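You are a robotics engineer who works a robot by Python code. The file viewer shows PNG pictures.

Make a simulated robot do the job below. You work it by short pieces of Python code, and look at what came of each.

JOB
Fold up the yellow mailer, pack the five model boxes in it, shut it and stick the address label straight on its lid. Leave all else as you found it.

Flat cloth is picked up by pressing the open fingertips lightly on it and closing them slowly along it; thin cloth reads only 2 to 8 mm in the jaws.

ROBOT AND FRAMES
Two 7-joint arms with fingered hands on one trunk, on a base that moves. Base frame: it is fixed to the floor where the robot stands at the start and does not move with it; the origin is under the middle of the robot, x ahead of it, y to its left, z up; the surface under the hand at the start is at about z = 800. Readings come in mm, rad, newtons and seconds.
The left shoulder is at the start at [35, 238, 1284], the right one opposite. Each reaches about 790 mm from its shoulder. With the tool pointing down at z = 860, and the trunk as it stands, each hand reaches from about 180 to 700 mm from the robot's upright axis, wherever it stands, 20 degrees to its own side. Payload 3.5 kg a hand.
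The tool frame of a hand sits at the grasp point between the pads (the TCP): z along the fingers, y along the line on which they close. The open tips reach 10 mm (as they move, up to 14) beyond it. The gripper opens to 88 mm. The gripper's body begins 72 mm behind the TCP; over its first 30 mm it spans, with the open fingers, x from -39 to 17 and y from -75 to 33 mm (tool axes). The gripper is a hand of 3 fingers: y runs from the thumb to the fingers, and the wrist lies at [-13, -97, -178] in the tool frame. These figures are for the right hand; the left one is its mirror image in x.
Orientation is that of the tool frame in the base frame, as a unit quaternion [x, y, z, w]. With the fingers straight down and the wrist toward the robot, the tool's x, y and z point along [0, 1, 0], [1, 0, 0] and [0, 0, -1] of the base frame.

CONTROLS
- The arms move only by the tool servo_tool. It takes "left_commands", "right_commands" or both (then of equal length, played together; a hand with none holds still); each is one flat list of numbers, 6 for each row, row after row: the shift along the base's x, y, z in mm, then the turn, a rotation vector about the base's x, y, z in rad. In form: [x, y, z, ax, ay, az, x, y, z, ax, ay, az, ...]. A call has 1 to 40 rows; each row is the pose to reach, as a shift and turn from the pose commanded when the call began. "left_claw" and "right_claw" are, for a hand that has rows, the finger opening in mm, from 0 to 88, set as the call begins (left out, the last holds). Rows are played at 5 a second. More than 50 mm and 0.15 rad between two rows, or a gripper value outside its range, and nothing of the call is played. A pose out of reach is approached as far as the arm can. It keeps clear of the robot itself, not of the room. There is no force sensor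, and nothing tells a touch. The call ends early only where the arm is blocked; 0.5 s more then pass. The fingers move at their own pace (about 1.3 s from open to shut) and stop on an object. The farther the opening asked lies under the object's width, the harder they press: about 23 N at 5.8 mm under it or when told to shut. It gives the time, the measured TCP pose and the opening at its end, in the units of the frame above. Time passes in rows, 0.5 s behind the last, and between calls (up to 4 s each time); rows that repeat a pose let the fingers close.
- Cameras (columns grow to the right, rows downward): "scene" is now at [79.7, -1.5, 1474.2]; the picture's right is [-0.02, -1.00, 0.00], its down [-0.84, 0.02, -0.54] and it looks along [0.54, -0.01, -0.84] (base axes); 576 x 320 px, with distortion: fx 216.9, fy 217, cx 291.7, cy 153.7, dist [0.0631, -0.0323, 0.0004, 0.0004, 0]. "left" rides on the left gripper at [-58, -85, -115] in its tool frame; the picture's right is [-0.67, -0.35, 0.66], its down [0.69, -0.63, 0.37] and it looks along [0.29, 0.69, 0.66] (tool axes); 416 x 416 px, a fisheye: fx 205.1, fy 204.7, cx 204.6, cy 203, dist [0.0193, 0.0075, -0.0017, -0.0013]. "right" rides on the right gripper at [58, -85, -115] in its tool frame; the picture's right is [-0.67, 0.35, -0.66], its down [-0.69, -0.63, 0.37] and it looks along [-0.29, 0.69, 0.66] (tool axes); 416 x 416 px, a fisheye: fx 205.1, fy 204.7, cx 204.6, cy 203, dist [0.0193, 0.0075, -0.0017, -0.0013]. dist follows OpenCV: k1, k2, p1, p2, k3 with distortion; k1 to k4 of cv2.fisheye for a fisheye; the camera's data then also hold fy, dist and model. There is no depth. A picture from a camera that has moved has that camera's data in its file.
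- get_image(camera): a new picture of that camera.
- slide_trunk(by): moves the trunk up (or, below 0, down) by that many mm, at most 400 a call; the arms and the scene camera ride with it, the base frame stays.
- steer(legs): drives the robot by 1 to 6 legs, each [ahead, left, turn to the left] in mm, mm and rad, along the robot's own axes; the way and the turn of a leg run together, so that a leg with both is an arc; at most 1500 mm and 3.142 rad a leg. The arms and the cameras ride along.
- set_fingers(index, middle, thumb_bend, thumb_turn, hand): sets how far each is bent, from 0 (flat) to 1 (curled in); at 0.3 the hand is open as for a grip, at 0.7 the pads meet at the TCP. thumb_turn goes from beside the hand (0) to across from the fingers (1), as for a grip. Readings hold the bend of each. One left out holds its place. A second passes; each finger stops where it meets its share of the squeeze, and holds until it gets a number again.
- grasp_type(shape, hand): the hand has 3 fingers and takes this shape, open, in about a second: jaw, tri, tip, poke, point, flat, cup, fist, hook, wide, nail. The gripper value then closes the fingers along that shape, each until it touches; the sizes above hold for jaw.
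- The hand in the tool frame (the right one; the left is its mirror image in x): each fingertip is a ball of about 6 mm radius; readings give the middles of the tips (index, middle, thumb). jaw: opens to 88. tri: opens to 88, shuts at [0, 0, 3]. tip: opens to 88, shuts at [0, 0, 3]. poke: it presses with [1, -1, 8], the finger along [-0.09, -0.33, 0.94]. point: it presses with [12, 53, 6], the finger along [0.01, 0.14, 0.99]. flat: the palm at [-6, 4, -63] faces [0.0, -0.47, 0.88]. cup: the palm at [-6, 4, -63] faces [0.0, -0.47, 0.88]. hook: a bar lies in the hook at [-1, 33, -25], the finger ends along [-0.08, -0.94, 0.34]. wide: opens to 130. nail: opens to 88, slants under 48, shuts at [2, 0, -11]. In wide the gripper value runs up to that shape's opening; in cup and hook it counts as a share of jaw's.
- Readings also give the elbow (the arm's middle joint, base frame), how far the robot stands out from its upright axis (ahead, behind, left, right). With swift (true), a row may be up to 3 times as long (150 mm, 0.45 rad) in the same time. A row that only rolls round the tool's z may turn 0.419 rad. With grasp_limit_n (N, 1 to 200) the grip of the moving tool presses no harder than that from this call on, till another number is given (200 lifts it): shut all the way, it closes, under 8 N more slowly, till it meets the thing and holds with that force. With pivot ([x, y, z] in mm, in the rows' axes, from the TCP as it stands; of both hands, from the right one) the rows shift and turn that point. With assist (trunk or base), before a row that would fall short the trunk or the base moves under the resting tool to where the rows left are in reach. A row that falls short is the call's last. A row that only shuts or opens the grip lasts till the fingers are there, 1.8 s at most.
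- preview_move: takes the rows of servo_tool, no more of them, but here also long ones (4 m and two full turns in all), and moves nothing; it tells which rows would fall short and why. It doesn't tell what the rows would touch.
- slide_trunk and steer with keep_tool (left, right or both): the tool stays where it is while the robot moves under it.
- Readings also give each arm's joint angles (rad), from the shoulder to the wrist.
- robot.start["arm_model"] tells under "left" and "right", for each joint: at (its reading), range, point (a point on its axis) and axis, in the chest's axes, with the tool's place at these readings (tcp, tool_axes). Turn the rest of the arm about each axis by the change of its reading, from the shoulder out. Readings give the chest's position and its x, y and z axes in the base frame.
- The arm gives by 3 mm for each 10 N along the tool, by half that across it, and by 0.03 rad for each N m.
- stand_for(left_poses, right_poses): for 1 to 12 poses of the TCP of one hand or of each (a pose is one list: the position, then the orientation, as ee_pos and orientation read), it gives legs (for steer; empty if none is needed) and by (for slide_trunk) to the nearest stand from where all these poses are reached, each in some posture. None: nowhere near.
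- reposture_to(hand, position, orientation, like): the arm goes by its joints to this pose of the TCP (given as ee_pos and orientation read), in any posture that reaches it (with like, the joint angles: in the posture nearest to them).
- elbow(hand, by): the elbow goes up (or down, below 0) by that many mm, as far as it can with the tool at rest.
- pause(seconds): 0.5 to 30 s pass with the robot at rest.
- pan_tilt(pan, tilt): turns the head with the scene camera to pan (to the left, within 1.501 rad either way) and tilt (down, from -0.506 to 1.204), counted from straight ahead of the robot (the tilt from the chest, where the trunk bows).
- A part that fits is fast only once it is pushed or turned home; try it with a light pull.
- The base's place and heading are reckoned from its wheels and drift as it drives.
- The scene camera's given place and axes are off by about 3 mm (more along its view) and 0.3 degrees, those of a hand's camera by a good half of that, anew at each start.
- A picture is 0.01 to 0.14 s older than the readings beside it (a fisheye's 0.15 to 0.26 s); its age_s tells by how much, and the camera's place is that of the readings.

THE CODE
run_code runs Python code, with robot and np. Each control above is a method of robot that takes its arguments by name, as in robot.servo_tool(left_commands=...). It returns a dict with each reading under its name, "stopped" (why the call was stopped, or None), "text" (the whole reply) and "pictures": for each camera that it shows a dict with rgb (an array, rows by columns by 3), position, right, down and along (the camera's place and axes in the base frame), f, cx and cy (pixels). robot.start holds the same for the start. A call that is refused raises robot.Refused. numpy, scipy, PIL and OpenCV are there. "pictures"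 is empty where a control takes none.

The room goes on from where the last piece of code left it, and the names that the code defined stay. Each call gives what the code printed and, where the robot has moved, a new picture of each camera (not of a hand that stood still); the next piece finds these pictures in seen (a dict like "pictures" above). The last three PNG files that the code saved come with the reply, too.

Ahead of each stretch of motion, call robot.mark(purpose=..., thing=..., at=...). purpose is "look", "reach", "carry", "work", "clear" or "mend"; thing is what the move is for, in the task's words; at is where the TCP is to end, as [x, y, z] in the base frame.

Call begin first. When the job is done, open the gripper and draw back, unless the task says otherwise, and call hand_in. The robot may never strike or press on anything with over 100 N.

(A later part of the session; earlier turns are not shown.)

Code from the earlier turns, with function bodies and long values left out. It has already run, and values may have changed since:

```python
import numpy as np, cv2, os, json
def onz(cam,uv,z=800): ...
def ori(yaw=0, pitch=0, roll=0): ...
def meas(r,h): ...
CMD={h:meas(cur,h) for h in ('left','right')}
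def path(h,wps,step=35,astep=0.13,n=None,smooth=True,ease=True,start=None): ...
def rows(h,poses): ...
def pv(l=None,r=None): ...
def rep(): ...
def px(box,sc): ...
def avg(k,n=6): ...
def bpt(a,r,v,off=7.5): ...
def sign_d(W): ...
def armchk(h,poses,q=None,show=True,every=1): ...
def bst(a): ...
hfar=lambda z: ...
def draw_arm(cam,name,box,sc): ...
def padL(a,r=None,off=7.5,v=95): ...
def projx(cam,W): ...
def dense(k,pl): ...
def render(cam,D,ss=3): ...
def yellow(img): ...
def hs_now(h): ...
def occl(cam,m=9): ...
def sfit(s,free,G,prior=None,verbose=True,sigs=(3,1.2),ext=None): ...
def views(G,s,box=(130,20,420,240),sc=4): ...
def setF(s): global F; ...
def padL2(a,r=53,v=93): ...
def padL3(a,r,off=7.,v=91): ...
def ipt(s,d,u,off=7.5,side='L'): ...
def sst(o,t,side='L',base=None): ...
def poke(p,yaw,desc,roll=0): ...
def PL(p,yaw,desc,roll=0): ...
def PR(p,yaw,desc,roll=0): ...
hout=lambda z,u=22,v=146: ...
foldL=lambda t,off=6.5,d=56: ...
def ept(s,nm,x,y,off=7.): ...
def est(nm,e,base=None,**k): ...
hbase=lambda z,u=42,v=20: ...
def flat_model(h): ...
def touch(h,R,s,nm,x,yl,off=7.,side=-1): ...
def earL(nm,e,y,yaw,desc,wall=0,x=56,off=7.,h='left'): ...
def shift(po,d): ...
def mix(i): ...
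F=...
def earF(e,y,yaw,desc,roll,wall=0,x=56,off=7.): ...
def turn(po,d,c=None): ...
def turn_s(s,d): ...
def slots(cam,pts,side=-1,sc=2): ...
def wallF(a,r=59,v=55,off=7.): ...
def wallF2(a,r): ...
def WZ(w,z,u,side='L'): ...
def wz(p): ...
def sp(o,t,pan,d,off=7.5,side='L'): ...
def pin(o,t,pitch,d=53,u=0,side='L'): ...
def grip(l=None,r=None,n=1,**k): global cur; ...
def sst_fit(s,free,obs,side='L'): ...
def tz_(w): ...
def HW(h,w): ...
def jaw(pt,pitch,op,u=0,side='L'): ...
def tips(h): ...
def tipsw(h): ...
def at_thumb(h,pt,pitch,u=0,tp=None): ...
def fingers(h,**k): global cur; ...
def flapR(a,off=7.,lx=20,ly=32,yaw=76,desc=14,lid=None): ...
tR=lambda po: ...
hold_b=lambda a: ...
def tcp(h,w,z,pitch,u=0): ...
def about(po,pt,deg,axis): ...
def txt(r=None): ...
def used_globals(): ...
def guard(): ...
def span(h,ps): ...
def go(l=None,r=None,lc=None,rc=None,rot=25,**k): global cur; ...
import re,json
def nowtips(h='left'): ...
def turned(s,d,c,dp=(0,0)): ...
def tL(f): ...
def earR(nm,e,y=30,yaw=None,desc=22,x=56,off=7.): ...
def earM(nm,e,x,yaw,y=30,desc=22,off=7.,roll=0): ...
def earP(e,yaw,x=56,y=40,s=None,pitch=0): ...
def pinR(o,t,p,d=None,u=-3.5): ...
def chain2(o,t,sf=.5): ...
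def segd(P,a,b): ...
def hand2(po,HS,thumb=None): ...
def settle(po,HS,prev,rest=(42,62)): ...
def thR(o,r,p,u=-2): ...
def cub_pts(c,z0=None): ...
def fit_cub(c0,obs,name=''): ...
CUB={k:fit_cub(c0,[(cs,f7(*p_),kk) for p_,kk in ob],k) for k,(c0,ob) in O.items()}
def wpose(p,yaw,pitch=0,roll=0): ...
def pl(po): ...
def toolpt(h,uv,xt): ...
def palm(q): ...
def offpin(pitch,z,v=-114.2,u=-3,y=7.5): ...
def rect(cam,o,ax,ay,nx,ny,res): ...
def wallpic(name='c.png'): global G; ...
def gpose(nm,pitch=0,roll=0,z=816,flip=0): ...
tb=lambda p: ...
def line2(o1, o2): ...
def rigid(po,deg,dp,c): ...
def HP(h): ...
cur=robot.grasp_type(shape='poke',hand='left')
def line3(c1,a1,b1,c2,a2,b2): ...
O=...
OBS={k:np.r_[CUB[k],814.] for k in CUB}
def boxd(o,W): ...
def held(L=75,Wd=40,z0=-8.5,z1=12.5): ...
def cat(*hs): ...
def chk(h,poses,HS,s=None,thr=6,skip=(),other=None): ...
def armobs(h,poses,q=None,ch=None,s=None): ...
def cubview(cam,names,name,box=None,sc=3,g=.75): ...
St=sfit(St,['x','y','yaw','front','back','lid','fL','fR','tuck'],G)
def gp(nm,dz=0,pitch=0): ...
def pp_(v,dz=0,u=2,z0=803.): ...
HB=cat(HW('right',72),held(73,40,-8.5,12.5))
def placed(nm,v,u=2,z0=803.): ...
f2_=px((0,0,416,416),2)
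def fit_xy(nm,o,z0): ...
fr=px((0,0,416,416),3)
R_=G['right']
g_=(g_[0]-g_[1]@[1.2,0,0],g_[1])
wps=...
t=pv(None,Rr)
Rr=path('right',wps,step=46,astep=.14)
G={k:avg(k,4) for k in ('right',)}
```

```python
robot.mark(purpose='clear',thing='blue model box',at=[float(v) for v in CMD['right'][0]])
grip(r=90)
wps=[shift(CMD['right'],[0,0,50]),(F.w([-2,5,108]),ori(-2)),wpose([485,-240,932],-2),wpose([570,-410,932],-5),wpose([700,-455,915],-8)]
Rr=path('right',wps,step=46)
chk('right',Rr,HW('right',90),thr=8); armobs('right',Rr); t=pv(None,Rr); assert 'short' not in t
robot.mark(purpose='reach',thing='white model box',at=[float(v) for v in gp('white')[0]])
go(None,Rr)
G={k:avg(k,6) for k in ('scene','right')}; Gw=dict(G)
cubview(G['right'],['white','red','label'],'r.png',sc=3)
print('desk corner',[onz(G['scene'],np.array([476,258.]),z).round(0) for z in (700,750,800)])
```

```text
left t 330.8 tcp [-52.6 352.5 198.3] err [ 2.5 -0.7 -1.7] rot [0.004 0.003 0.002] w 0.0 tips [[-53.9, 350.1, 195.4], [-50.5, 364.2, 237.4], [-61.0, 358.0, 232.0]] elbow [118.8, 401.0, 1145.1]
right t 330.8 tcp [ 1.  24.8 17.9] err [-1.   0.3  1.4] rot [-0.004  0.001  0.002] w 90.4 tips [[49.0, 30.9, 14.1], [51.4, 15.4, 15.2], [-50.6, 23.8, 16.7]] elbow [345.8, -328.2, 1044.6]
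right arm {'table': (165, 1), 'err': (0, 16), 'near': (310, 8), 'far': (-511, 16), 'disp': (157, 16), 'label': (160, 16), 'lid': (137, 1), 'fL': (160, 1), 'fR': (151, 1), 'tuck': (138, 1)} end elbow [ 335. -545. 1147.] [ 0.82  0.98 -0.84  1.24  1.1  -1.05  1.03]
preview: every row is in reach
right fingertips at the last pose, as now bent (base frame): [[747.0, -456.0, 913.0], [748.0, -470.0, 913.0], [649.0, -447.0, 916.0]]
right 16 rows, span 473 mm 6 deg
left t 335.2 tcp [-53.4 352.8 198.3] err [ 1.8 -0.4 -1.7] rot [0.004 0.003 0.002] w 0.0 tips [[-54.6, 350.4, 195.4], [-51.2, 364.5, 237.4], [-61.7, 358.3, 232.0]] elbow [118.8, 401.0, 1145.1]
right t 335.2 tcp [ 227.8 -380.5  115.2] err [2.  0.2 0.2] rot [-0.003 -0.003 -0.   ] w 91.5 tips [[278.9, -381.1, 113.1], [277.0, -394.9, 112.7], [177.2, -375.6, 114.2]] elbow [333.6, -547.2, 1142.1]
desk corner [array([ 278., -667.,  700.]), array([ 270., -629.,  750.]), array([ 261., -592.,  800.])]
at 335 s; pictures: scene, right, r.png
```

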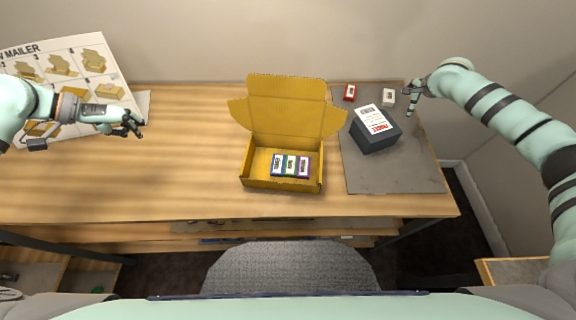

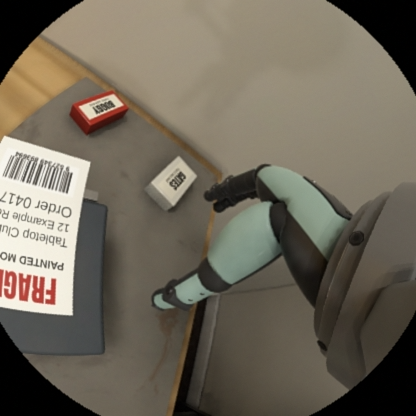

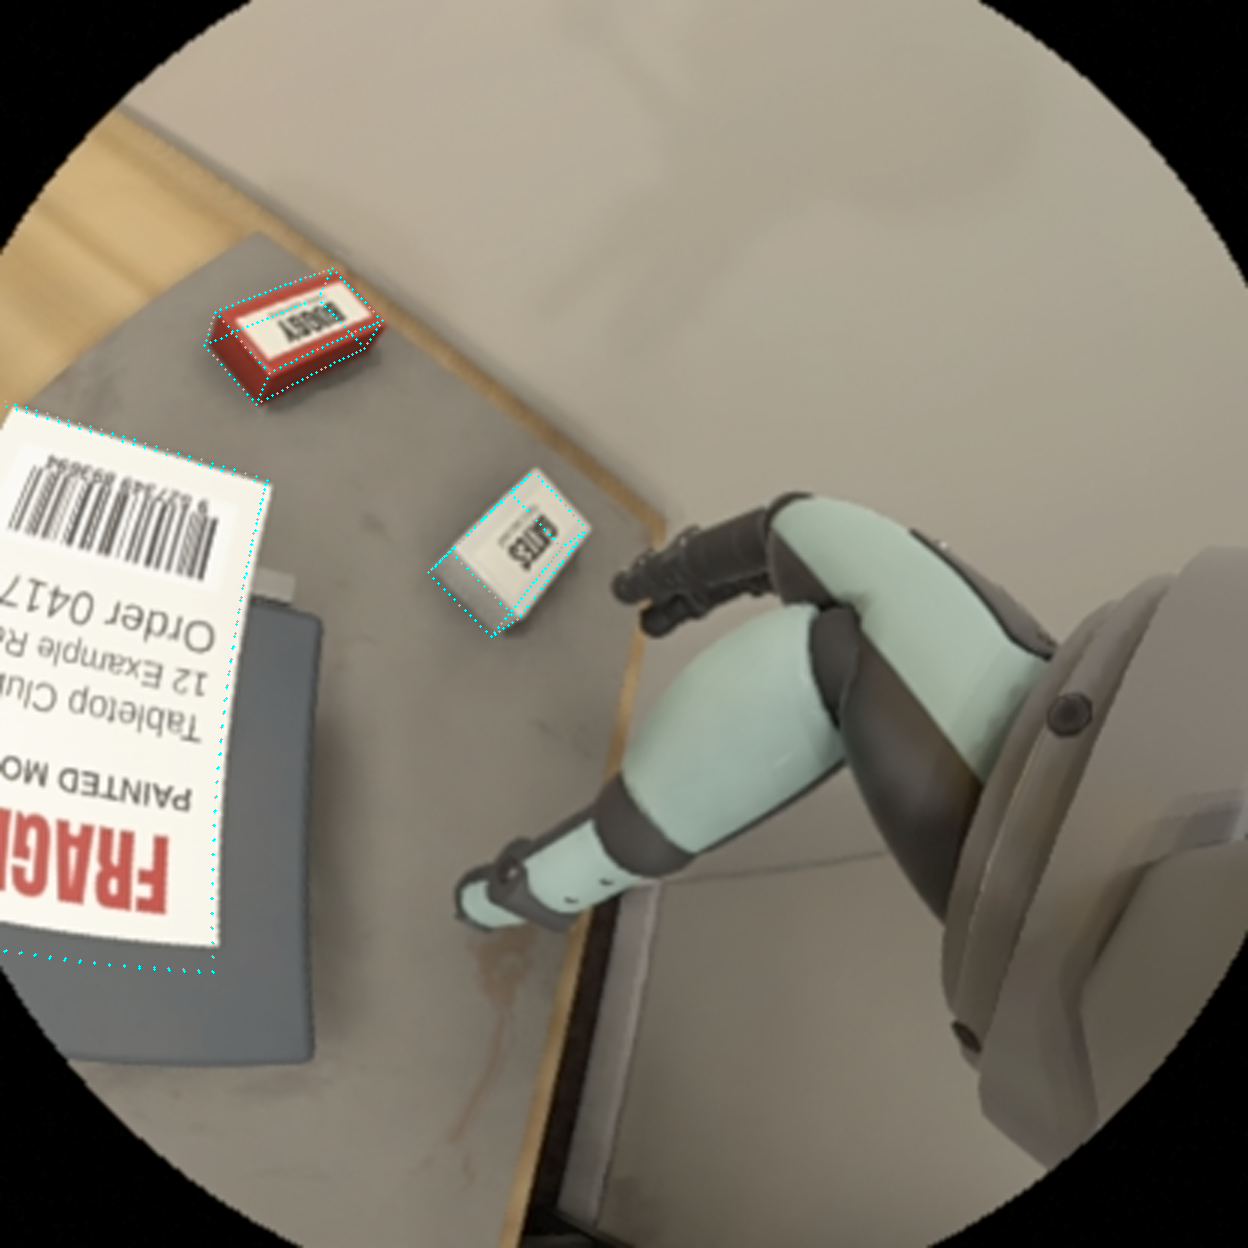

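```python
for nm in ('white','red'):
    for pt in (0,5):
        print(nm,pt,robot.preview_move(right_commands=rows('right',[gp(nm,40,pt),gp(nm,0,pt)]))['text'].split('right fingertips')[0])
print(cur['chest position'],cur['stands out'],cur['trunk travel left (down, up)'])
```

```text
white 0 right hand would fall short: row 1, 2 (row 1: the arm is stretched; short by 42.0 mm and 0.017 rad; the last pose is in reach with the trunk moved by -200.0 mm; with assist the robot looks for a place from which the rows are in reach)

white 5 right hand would fall short: row 1, 2 (row 1: the arm is stretched; short by 33.0 mm and 0.017 rad; the last pose is in reach with the trunk moved by -150.0 mm; with assist the robot looks for a place from which the rows are in reach)

red 0 right hand would fall short: row 1, 2 (row 1: the arm is stretched; short by 76.0 mm and 0.0 rad; the last pose is in reach with the trunk moved by -200.0 mm; with assist the robot looks for a place from which the rows are in reach)

red 5 right hand would fall short: row 1, 2 (row 1: the arm is stretched; short by 66.0 mm and 0.017 rad; the last pose is in reach with the trunk moved by -200.0 mm; with assist the robot looks for a place from which the rows are in reach)

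[54.1, -119.9, 1247.2] [664.0, 245.0, 583.0, 520.0] [-322.0, 132.0]
at 335 s; pictures: scene
```

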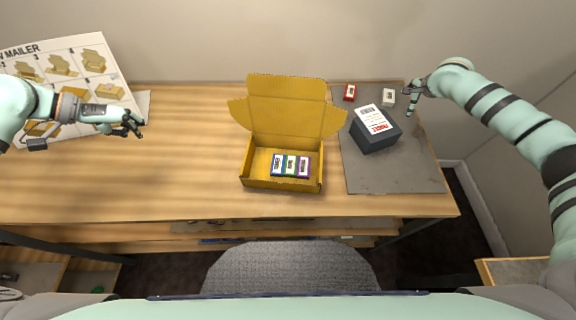

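```python
robot.mark(purpose='reach',thing='white model box',at=[float(v) for v in gp('white')[0]])
cur=robot.slide_trunk(by=-215,keep_tool='both'); print(cur['stopped']); txt(); rep()
print(cur['chest position'],cur['chest axes'],cur['stands out'],cur['trunk travel left (down, up)'],cur['right_joint angles'])
G={k:avg(k,6) for k in ('scene','right')}
cubview(G['scene'],['white','red','label','blue','purple'],'s.png',sc=3)
cubview(G['right'],['white','red'],'r.png',(40,60,240,260),sc=5)
```

```text
None
TXT: left hand out of reach, approached as far as the arm can: row 1
left t 338.7 tcp [-53.  352.5 199.3] err [ 2.1 -0.7 -0.7] rot [0.004 0.001 0.003] w 0.0 tips [[-54.3, 350.1, 196.4], [-50.9, 364.1, 238.4], [-61.5, 358.0, 233.0]] elbow [136.7, 429.9, 1054.8]
right t 338.7 tcp [ 225.9 -379.4  117.4] err [0.1 1.3 2.4] rot [-0.004 -0.004 -0.   ] w 91.5 tips [[277.0, -380.0, 115.4], [275.2, -393.8, 115.0], [175.4, -374.5, 116.4]] elbow [357.9, -603.1, 1046.0]
[120.2, -115.6, 1046.4] [[0.9583, 0.0864, -0.2724], [-0.0899, 0.996, -0.0003], [0.2713, 0.0248, 0.9622]] [663.0, 245.0, 598.0, 573.0] [-131.0, 323.0] [1.096, 1.461, -0.595, 1.759, 1.578, -1.527, 1.271]
at 339 s; pictures: scene, s.png, r.png
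```

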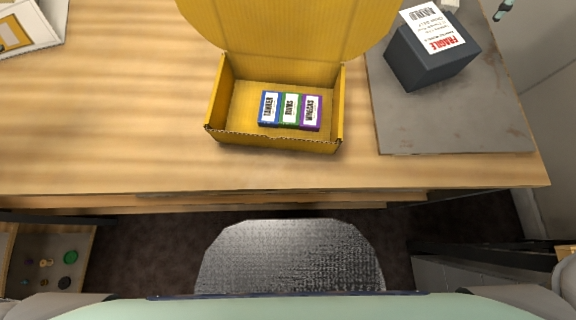

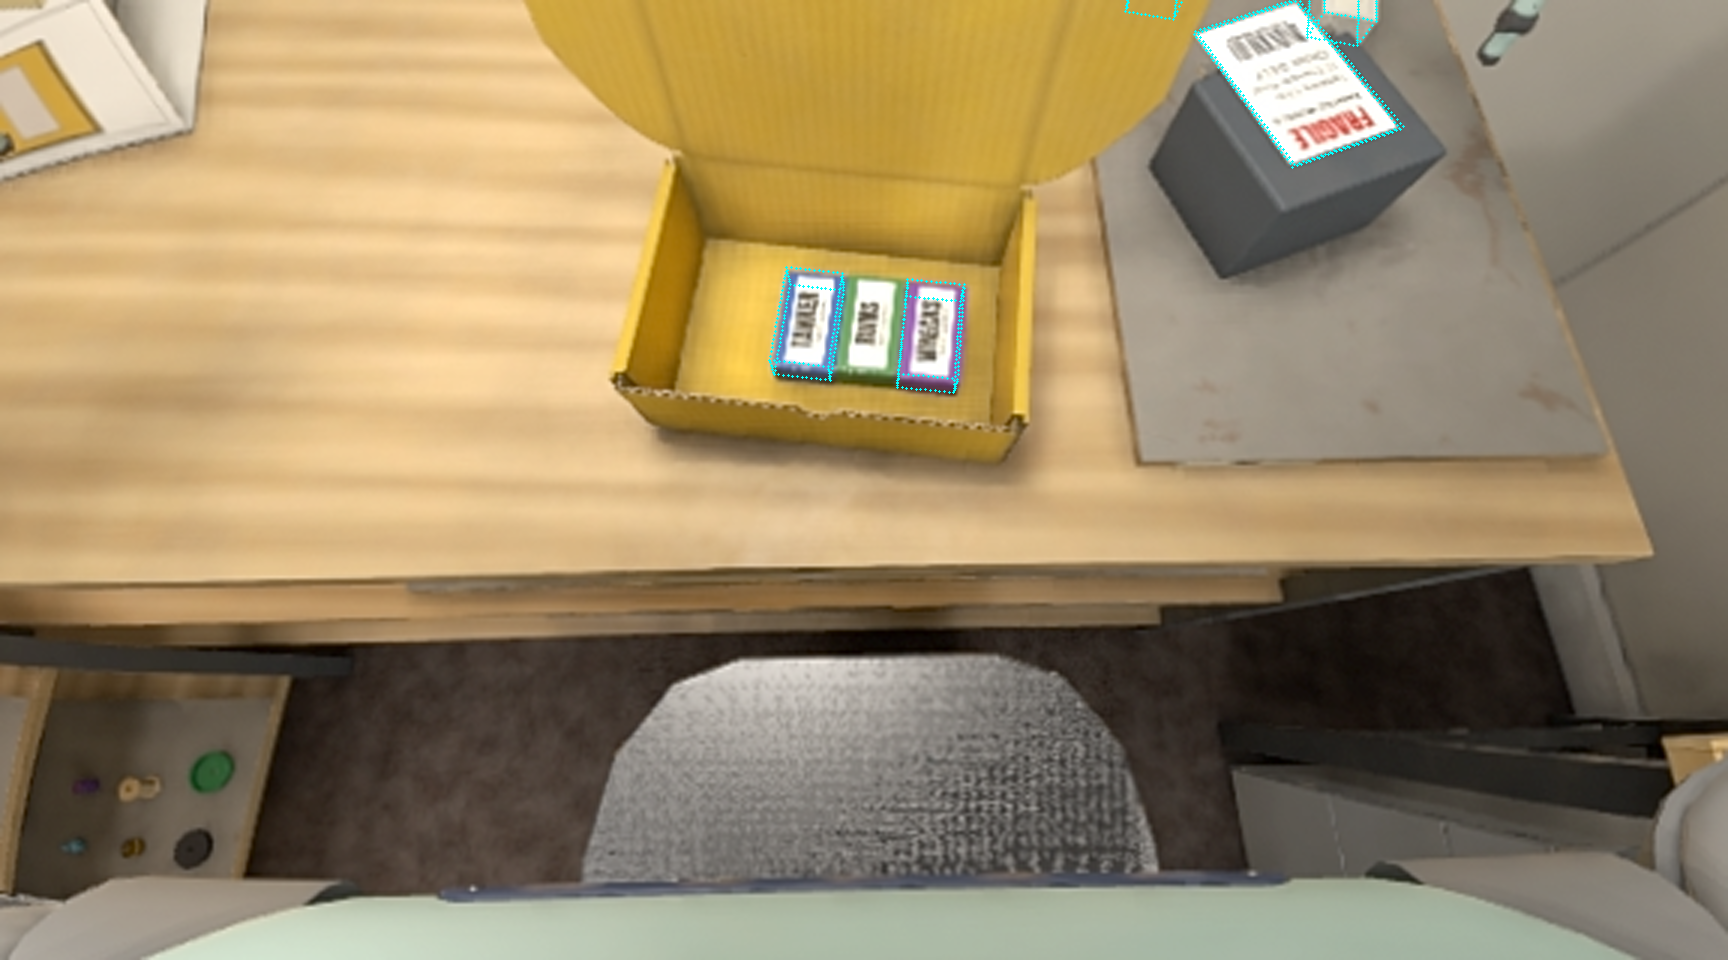

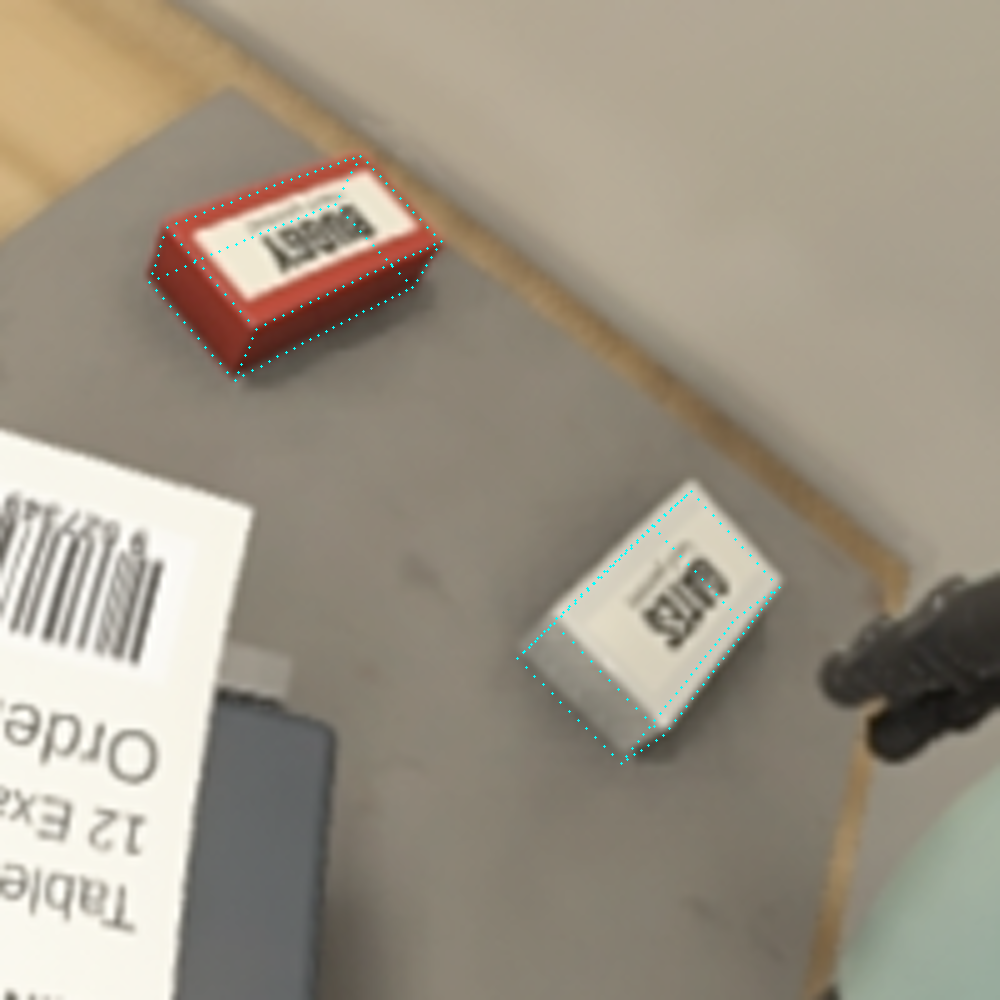

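```python
def resync(h):
    t=robot.preview_move(**{h+'_commands':[0]*6})['text']; a=np.array(json.loads(re.search(r'(\[\[.*\]\])',t).group(1)))
    m=np.array([CMD[h][0]+CMD[h][1]@q for q in np.array(cur[h+'_fingertips'])]); d=(a-m).mean(0); print(h,'cmd shift',d.round(1)); return d
for h in ('left','right'): d=resync(h); CMD[h]=(CMD[h][0]+d,CMD[h][1])
R_=G['right']; f5=px((40,60,240,260),5); Gs=dict(G)
fit_xy('white',[(R_,f5(692,478),(1,1,1)),(R_,f5(785,580),(1,-1,1)),(R_,f5(552,610),(-1,1,1)),(R_,f5(662,728),(-1,-1,1)),(R_,f5(518,652),(-1,1,0)),(R_,f5(627,757),(-1,-1,0))]+O['white'],814)
fit_xy('red',[(R_,f5(358,150),(1,1,1)),(R_,f5(442,238),(1,-1,1)),(R_,f5(163,222),(-1,1,1)),(R_,f5(253,325),(-1,-1,1)),(R_,f5(147,272),(-1,1,0)),(R_,f5(237,375),(-1,-1,0))]+O['red'],814)
for k in ('red','white'): CUB[k]=OBS[k][:6].copy()
Rr=path('right',[wpose([785,-440,893],-9),gp('white',38),gp('white',-1)],step=42)
chk('right',Rr,HW('right',90),thr=8); q_=armobs('right',Rr); t=pv(None,Rr)
wps=[gp('white',40),wpose([760,-440,905],-8),wpose([580,-400,935],-4),wpose([486,-230,935],-2),pp_(45,100,0),pp_(65.5,45),pp_(65.5,2)]
R2=path('right',wps,step=46,start=Rr[-1]); chk('right',R2,HB,thr=8,skip=('white',)); armobs('right',R2,q=q_); armchk('right',R2,q=q_,every=3); pv(None,Rr+R2)
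```

```text
left cmd shift [ 1.3 -1.5 -0.9]
right cmd shift [-0.1  1.1  0.9]
white [ 820.1 -443.    -9.6] [ 345.3 -363.7    0. ] res 1.3
red [ 837.3 -297.    -9.7] [ 356.4 -217.     0. ] res 1.1
  row 6 {'ix2-mat': 2.0, 'mi2-mat': 3.0, 'th2-mat': 4.0, 'th1-white': 5.5, 'th2-white': 6.8, 'mi2-white': 7.0}
right arm {'table': (133, 6), 'err': (0, 6), 'near': (437, 1), 'far': (-533, 6), 'disp': (62, 6), 'label': (72, 6), 'lid': (234, 2), 'fL': (440, 2), 'fR': (180, 6), 'tuck': (232, 2)} end elbow [ 445. -510.  983.] [ 1.26  1.   -0.7   1.08  1.28 -1.32  0.95]
preview: every row is in reach
right fingertips at the last pose, as now bent (base frame): [[871.0, -446.0, 824.0], [868.0, -460.0, 823.0], [770.0, -434.0, 824.0]]
  row 20 {'BOX-blue': 3.1}
  row 21 {'BOX-base+': 2.0, 'BOX-blue': 2.2, 'mi2-base+': 5.0, 'ix2-base+': 5.0, 'BOX-table': 5.0, 'th2-base+': 6.0}
right arm {'table': (107, 10), 'err': (-26, 11), 'near': (245, 10), 'far': (-532, 1), 'disp': (75, 21), 'label': (88, 1), 'lid': (64, 20), 'fL': (143, 21), 'fR': (40, 20), 'tuck': (64, 19)} end elbow [ 490. -280.  983.] [ 1.62  0.29 -1.28  1.88  1.69 -2.44  2.85]
0 err 0.0 table 145 sign 849 reach 532 wrist [ 248. -363.  226.] elbow [ 447. -512.  993.] [ 1.29  1.01 -0.7   1.09  1.31 -1.37  0.96]
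3 err 0.0 table 178 sign 844 reach 448 wrist [ 160. -366.  290.] elbow [ 392. -578. 1026.] [ 1.18  1.31 -0.61  1.61  1.53 -1.58  1.23]
6 err 0.0 table 243 sign 831 reach 330 wrist [  35. -350.  311.] elbow [ 313. -623. 1085.] [ 0.99  1.67 -0.5   2.15  1.68 -1.54  1.5 ]
9 err 0.0 table 109 sign 782 reach 245 wrist [ -51. -287.  313.] elbow [ 366. -583.  957.] [ 0.84  1.16 -0.06  2.48  2.1  -2.57  2.19]
12 err 11.1 table 177 sign 667 reach 245 wrist [ -82. -161.  318.] elbow [ 467. -486. 1025.] [ 1.46  0.97 -0.74  2.48  2.43 -2.83  2.97]
15 err 0.0 table 245 sign 550 reach 317 wrist [-97. -32. 306.] elbow [ 502. -358. 1093.] [ 1.88  0.64 -1.19  2.2   2.1  -2.45  2.94]
18 err 0.0 table 194 sign 473 reach 385 wrist [-95.  51. 258.] elbow [ 498. -279. 1042.] [ 1.8   0.34 -1.24  1.92  1.9  -2.46  2.9 ]
20 err 0.0 table 135 sign 470 reach 393 wrist [-95.  54. 195.] elbow [ 490. -280.  983.] [ 1.62  0.29 -1.28  1.88  1.69 -2.44  2.85]
preview: right hand would fall short: row 17, 18, 19, 20 (row 17: joint 4 at its end (1 is at the shoulder); short by 33.0 mm and 0.0 rad; another posture of the arm reaches the last pose; with assist the robot looks for a place from which the rows are in reach)
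right fingertips at the last pose, as now bent (base frame): [[546.0, 3.0, 816.0], [545.0, -10.0, 815.0], [444.0, 3.0, 816.0]]
at 339 s; pictures: scene
```

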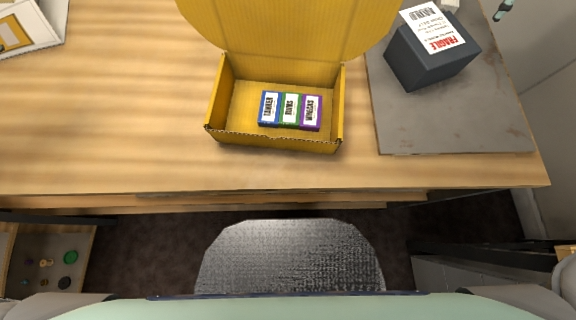

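```python
def px_(v,dz=0,u=3,z0=824.):
    R=F.ori(90,0,0); return (F.w([u,v,z0-800+10.5+dz])-R@[-1,0,2],R)
wps=[gp('white',40),wpose([765,-440,905],-4),wpose([610,-400,932],32),wpose([505,-290,930],68),px_(-70,85),px_(-19,35),px_(-18.5,1.5)]
R2=path('right',wps,step=46,astep=.14,start=Rr[-1]); chk('right',R2,HB,thr=8,skip=('white',)); armobs('right',R2,q=q_); armchk('right',R2,q=q_,every=3); t=pv(None,Rr+R2); print(len(Rr),len(R2))
```

```text
row 19 {'BOX-blue': 1.5, 'BOX-purple': 1.5, 'BOX-green': 1.5, 'ix2-blue': 4.5, 'mi2-blue': 4.5, 'th2-purple': 5.5}
right arm {'table': (88, 19), 'err': (0, 19), 'near': (294, 13), 'far': (-531, 1), 'disp': (60, 19), 'label': (83, 19), 'lid': (28, 19), 'fL': (187, 19), 'fR': (27, 19), 'tuck': (29, 18)} end elbow [ 460. -455.  938.] [ 1.24  0.77 -0.86  2.09  1.72 -1.46  0.42]
0 err 0.0 table 145 sign 849 reach 531 wrist [ 248. -363.  227.] elbow [ 447. -512.  993.] [ 1.3   1.01 -0.69  1.09  1.32 -1.38  0.96]
3 err 0.0 table 176 sign 861 reach 452 wrist [ 160. -383.  292.] elbow [ 386. -583. 1024.] [ 1.14  1.32 -0.56  1.59  1.6  -1.49  0.96]
6 err 0.0 table 220 sign 873 reach 380 wrist [  76. -395.  309.] elbow [ 316. -624. 1061.] [ 0.86  1.59 -0.36  1.94  1.89 -1.3   0.63]
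9 err 0.0 table 249 sign 857 reach 326 wrist [  21. -375.  309.] elbow [ 283. -633. 1089.] [ 0.63  1.73 -0.17  2.17  2.12 -1.14  0.28]
12 err 0.1 table 194 sign 788 reach 294 wrist [   4. -303.  307.] elbow [ 344. -611. 1040.] [ 0.96  1.47 -0.37  2.29  2.17 -1.36  0.3 ]
15 err 0.1 table 153 sign 655 reach 321 wrist [  14. -170.  300.] elbow [ 455. -502. 1001.] [ 1.35  0.99 -0.71  2.19  2.04 -1.52  0.44]
18 err 0.0 table 90 sign 601 reach 344 wrist [  15. -115.  216.] elbow [ 460. -455.  938.] [ 1.24  0.77 -0.86  2.09  1.72 -1.46  0.42]
preview: every row is in reach
right fingertips at the last pose, as now bent (base frame): [[489.0, -33.0, 836.0], [503.0, -35.0, 835.0], [489.0, -135.0, 837.0]]
6 19
at 339 s; pictures: scene
```

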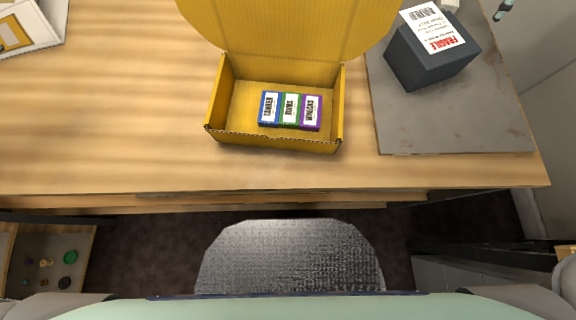

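```python
go(None,Rr)
G={k:avg(k,4) for k in ('right',)}; cubview(G['right'],['white','red'],'r.png',sc=2)
grip(r=60,grasp_limit_n=14); print(cur['right_fingertips'],cur['right_joint angles'])
cubview(avg('right',3),['white'],'c.png',(110,160,280,330),sc=5)
```

```text
right 6 rows, span 151 mm 2 deg
left t 341.0 tcp [-52.8 353.1 198.5] err [ 1.   1.3 -0.6] rot [0.004 0.003 0.002] w 0.0 tips [[-54.0, 350.7, 195.6], [-50.6, 364.8, 237.6], [-61.1, 358.6, 232.2]] elbow [139.0, 430.6, 1053.6]
right t 341.0 tcp [ 346.6 -364.    25.3] err [ 1.2 -1.3 -0.2] rot [-0.001 -0.001  0.001] w 91.5 tips [[397.7, -366.0, 23.2], [395.4, -379.7, 22.7], [296.2, -357.8, 24.4]] elbow [443.6, -514.3, 985.6]
left t 342.2 tcp [-52.8 353.1 198.3] err [ 1.   1.3 -0.8] rot [0.004 0.003 0.002] w 0.0 tips [[-54.0, 350.7, 195.4], [-50.6, 364.8, 237.4], [-61.1, 358.6, 232.0]] elbow [139.0, 430.6, 1053.6]
right t 342.2 tcp [ 346.6 -364.    25.3] err [ 1.2 -1.3 -0.2] rot [-0.001 -0.001  0.001] w 70.9 tips [[386.8, -364.0, 23.1], [385.5, -377.3, 21.8], [305.1, -358.3, 21.6]] elbow [442.5, -515.0, 982.6]
[[5.0, 39.9, 2.3], [-8.3, 40.2, 3.6], [0.5, -41.9, 3.6]] [1.251, 1.011, -0.696, 1.108, 1.281, -1.328, 0.96]
at 342 s; pictures: scene, right, r.png, c.png
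```

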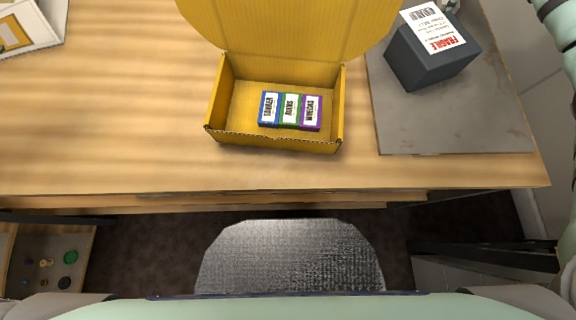

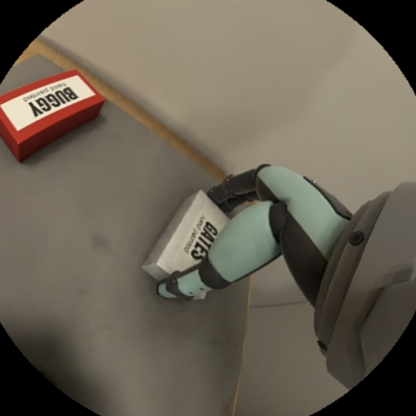

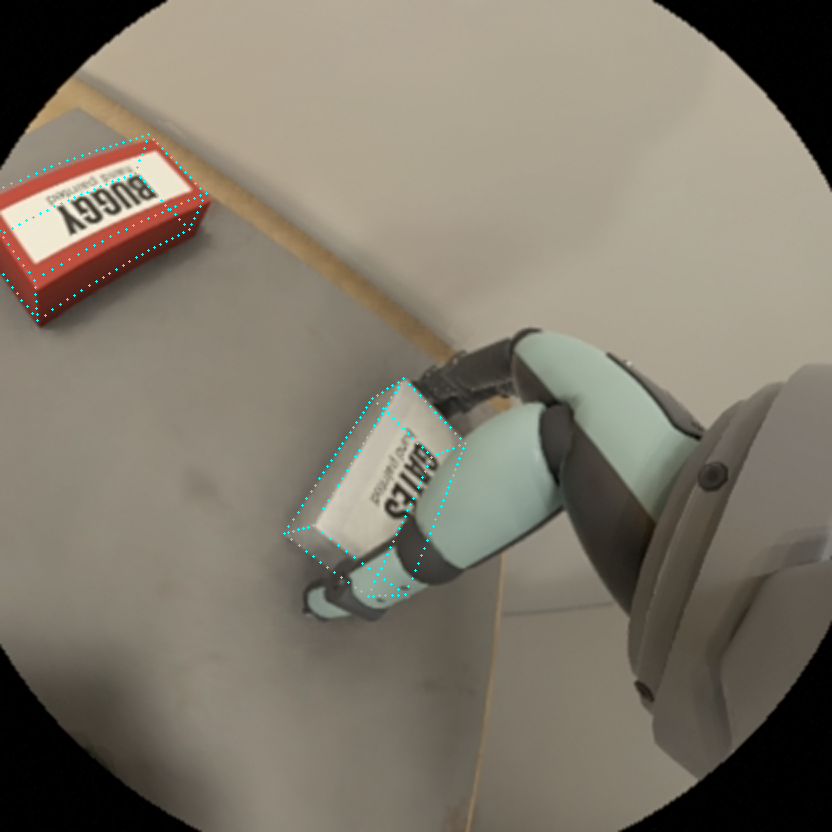

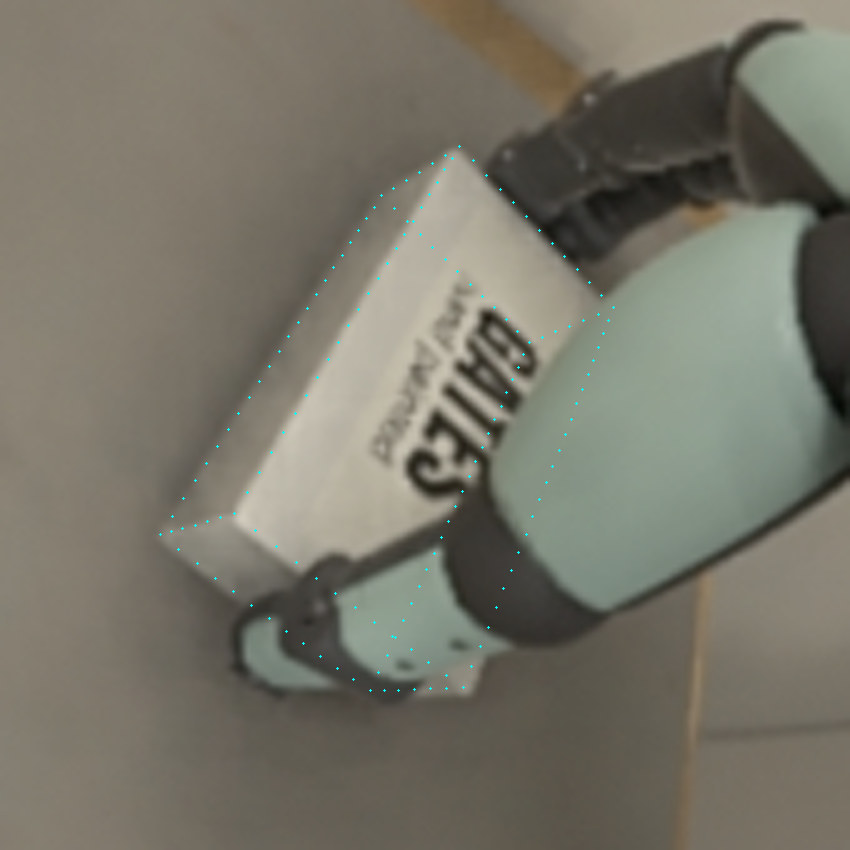

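```python
R_=G['right']
fit_xy('red',[(R_,f2_(150,137),(1,1,1)),(R_,f2_(212,200),(1,-1,1)),(R_,f2_(38,292),(-1,-1,1)),(R_,f2_(40,326),(-1,-1,0)),(R_,f2_(197,240),(1,-1,0))]+O['red'],814); CUB['red']=OBS['red'][:6].copy()
wps=[gp('white',40),wpose([765,-440,905],-4),wpose([610,-400,932],32),wpose([498,-290,930],68),px_(-70,85,-4),px_(-19,35,-3),px_(-18.5,0,-3)]
Rr=path('right',wps,step=46,astep=.14); chk('right',Rr,HB,thr=4,skip=('white',)); armobs('right',Rr); t=pv(None,Rr); assert 'short' not in t
robot.mark(purpose='carry',thing='white model box',at=[float(v) for v in Rr[-1][0]])
go(None,Rr,rot=100)
c=F.w([-3,-18.5,0]); OBS['white']=np.array([c[0],c[1],St['yaw']+90,73,39.5,21,825])
G={k:avg(k,4) for k in ('right','scene')}
cubview(G['right'],['white'],'r.png',sc=2); cubview(G['scene'],['white'],'s.png',(150,0,450,200),4)
```

```text
red [ 836.  -300.6  -10.3] [ 355.2 -220.7    0. ] res 1.8
  row 19 {'BOX-blue': 0.0, 'BOX-purple': 0.0, 'BOX-green': 0.0, 'ix2-blue': 3.0, 'mi2-blue': 3.0}
right arm {'table': (89, 19), 'err': (0, 19), 'near': (286, 14), 'far': (-530, 1), 'disp': (62, 19), 'label': (84, 19), 'lid': (34, 19), 'fL': (189, 19), 'fR': (33, 19), 'tuck': (35, 18)} end elbow [ 461. -456.  939.] [ 1.23  0.77 -0.87  2.12  1.7  -1.45  0.44]
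preview: every row is in reach
right fingertips at the last pose, as now bent (base frame): [[482.0, -44.0, 834.0], [496.0, -44.0, 834.0], [484.0, -126.0, 833.0]]
right 19 rows, span 491 mm 97 deg
left t 346.5 tcp [-54.7 353.2 199.4] err [-0.9  1.4  0.3] rot [0.004 0.003 0.002] w 0.0 tips [[-55.9, 350.9, 196.5], [-52.5, 364.9, 238.5], [-63.0, 358.7, 233.1]] elbow [138.8, 428.1, 1052.4]
right t 346.5 tcp [ -6.1 -18.6  39. ] err [-2.1 -0.1  2.5] rot [ 0.006  0.    -0.004] w 68.2 tips [[-11.5, 20.3, 35.8], [2.9, 20.9, 34.9], [-5.9, -60.2, 37.2]] elbow [460.6, -459.7, 942.1]
at 346 s; pictures: scene, right, r.png, s.png
```

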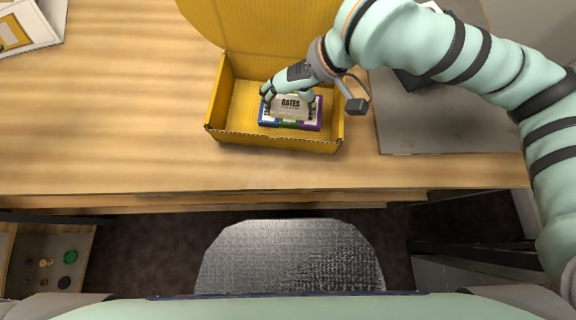

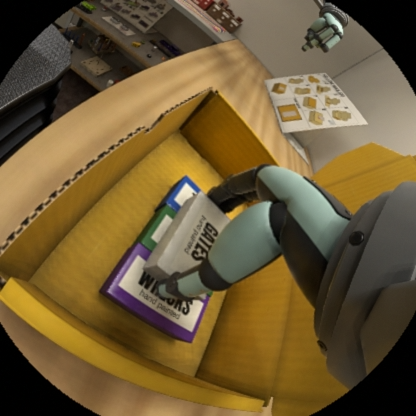

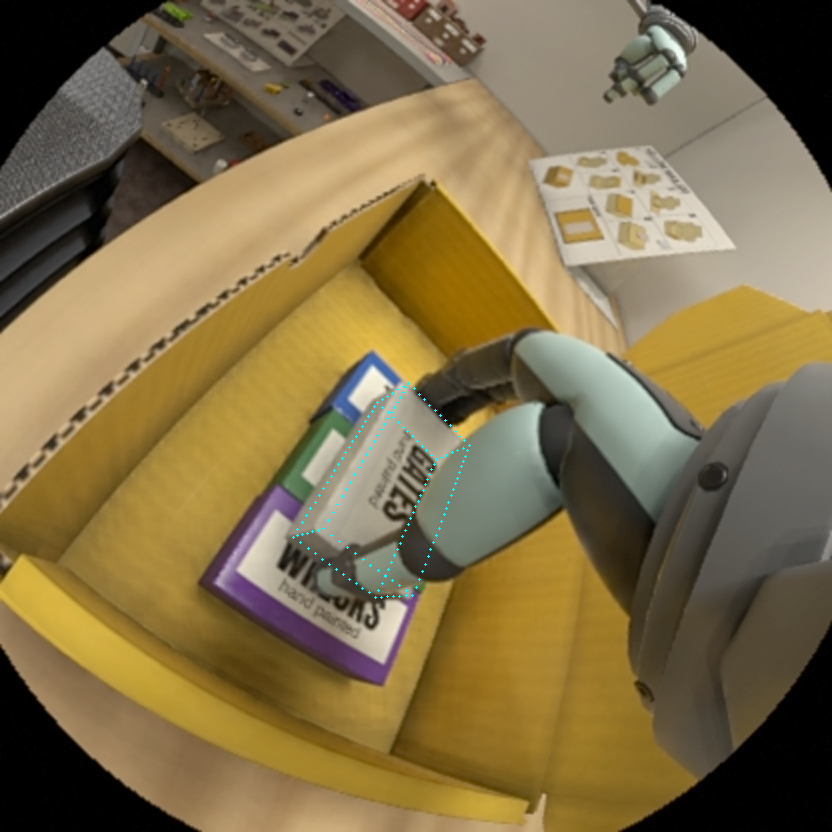

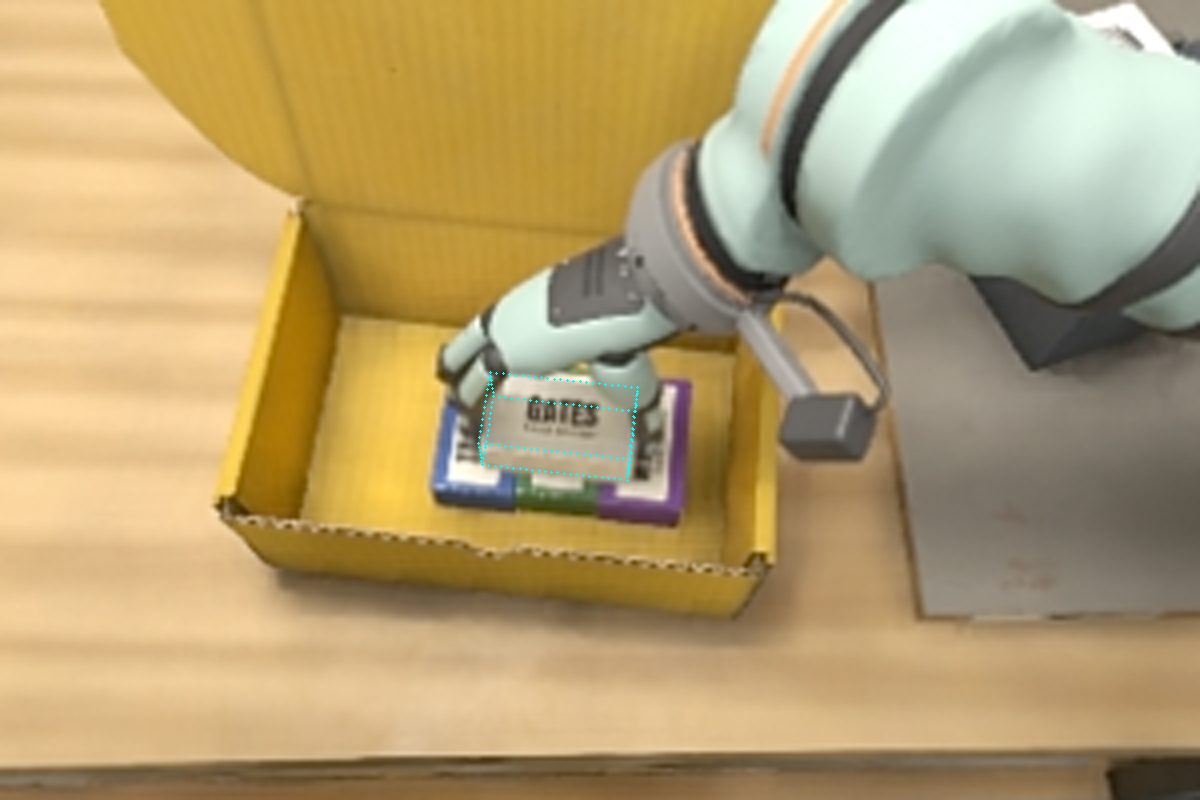

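```python
robot.mark(purpose='clear',thing='white model box',at=[float(v) for v in CMD['right'][0]])
grip(r=90)
wps=[shift(CMD['right'],[0,0,35]),px_(-65,80,-4),wpose([498,-290,932],68),wpose([620,-375,935],32),wpose([785,-325,918],-6),gp('red',40),gp('red',-0.5)]
Rr=path('right',wps,step=46,astep=.14); chk('right',Rr,HW('right',90),thr=8); armobs('right',Rr); t=pv(None,Rr); print(len(Rr))
```

```text
left t 347.8 tcp [-54.2 353.2 199.2] err [-0.4  1.4  0.1] rot [0.004 0.003 0.002] w 0.0 tips [[-55.4, 350.9, 196.3], [-52.0, 364.9, 238.3], [-62.5, 358.7, 232.9]] elbow [138.8, 428.1, 1052.4]
right t 347.8 tcp [ -4.7 -19.9  37.2] err [-0.7 -1.4  0.7] rot [ 0.004  0.002 -0.006] w 89.6 tips [[-9.2, 31.5, 35.8], [4.2, 30.4, 35.3], [-4.3, -71.9, 35.9]] elbow [460.6, -459.7, 942.1]
  row 20 {'ix2-mat': 2.5, 'mi2-mat': 3.5, 'th2-mat': 4.5, 'th1-red': 5.7, 'th2-red': 6.8, 'mi2-red': 7.0}
right arm {'table': (108, 1), 'err': (0, 20), 'near': (286, 5), 'far': (-540, 20), 'disp': (57, 20), 'label': (58, 20), 'lid': (35, 1), 'fL': (190, 1), 'fR': (36, 1), 'tuck': (35, 1)} end elbow [ 486. -431.  989.] [ 1.45  0.76 -0.88  1.02  1.2  -1.42  1.25]
preview: every row is in reach
right fingertips at the last pose, as now bent (base frame): [[887.0, -304.0, 824.0], [885.0, -318.0, 824.0], [785.0, -291.0, 825.0]]
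20
at 348 s; pictures: scene, right
```

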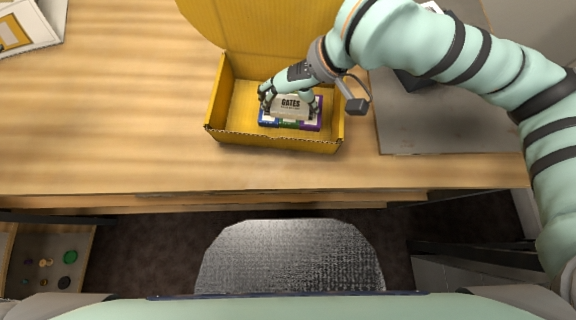

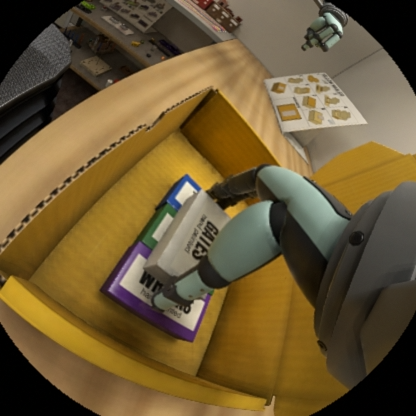

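```python
robot.mark(purpose='reach',thing='red model box',at=[float(v) for v in Rr[-1][0]])
go(None,Rr,rot=100)
G={k:avg(k,4) for k in ('right',)}; cubview(G['right'],['red'],'r.png',sc=2)
assert abs(meas(cur,'right')[0]-CMD['right'][0]).max()<4
grip(r=60,grasp_limit_n=14); print(cur['right_fingertips'],cur['right_joint angles'])
cubview(avg('right',3),['red'],'c.png',(110,160,280,330),sc=5)
```

```text
right 20 rows, span 412 mm 98 deg
left t 352.3 tcp [-54.2 353.2 199.3] err [-0.4  1.4  0.2] rot [0.004 0.003 0.002] w 0.0 tips [[-55.4, 350.9, 196.4], [-52.0, 364.9, 238.4], [-62.5, 358.7, 233.0]] elbow [138.7, 429.7, 1053.5]
right t 352.3 tcp [ 355.8 -220.5   25.9] err [ 0.4 -0.8 -0.1] rot [-0.001 -0.001  0.002] w 89.6 tips [[407.4, -222.7, 24.4], [404.6, -235.9, 23.9], [304.2, -214.1, 24.7]] elbow [482.1, -435.3, 987.6]
left t 353.4 tcp [-53.6 353.3 198.5] err [ 0.2  1.5 -0.6] rot [0.004 0.003 0.002] w 0.0 tips [[-54.8, 350.9, 195.6], [-51.4, 364.9, 237.6], [-61.9, 358.8, 232.2]] elbow [138.7, 429.7, 1053.5]
right t 353.4 tcp [ 356.3 -220.3   25.8] err [ 0.9 -0.6 -0.2] rot [-0.001 -0.001  0.002] w 71.2 tips [[397.4, -221.9, 21.3], [395.7, -234.8, 22.5], [316.2, -214.7, 23.1]] elbow [481.9, -436.2, 986.7]
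[[4.0, 40.9, 4.6], [-9.0, 41.0, 3.4], [0.1, -40.5, 2.6]] [1.44, 0.77, -0.871, 1.052, 1.197, -1.435, 1.257]
at 353 s; pictures: scene, right, r.png, c.png
```

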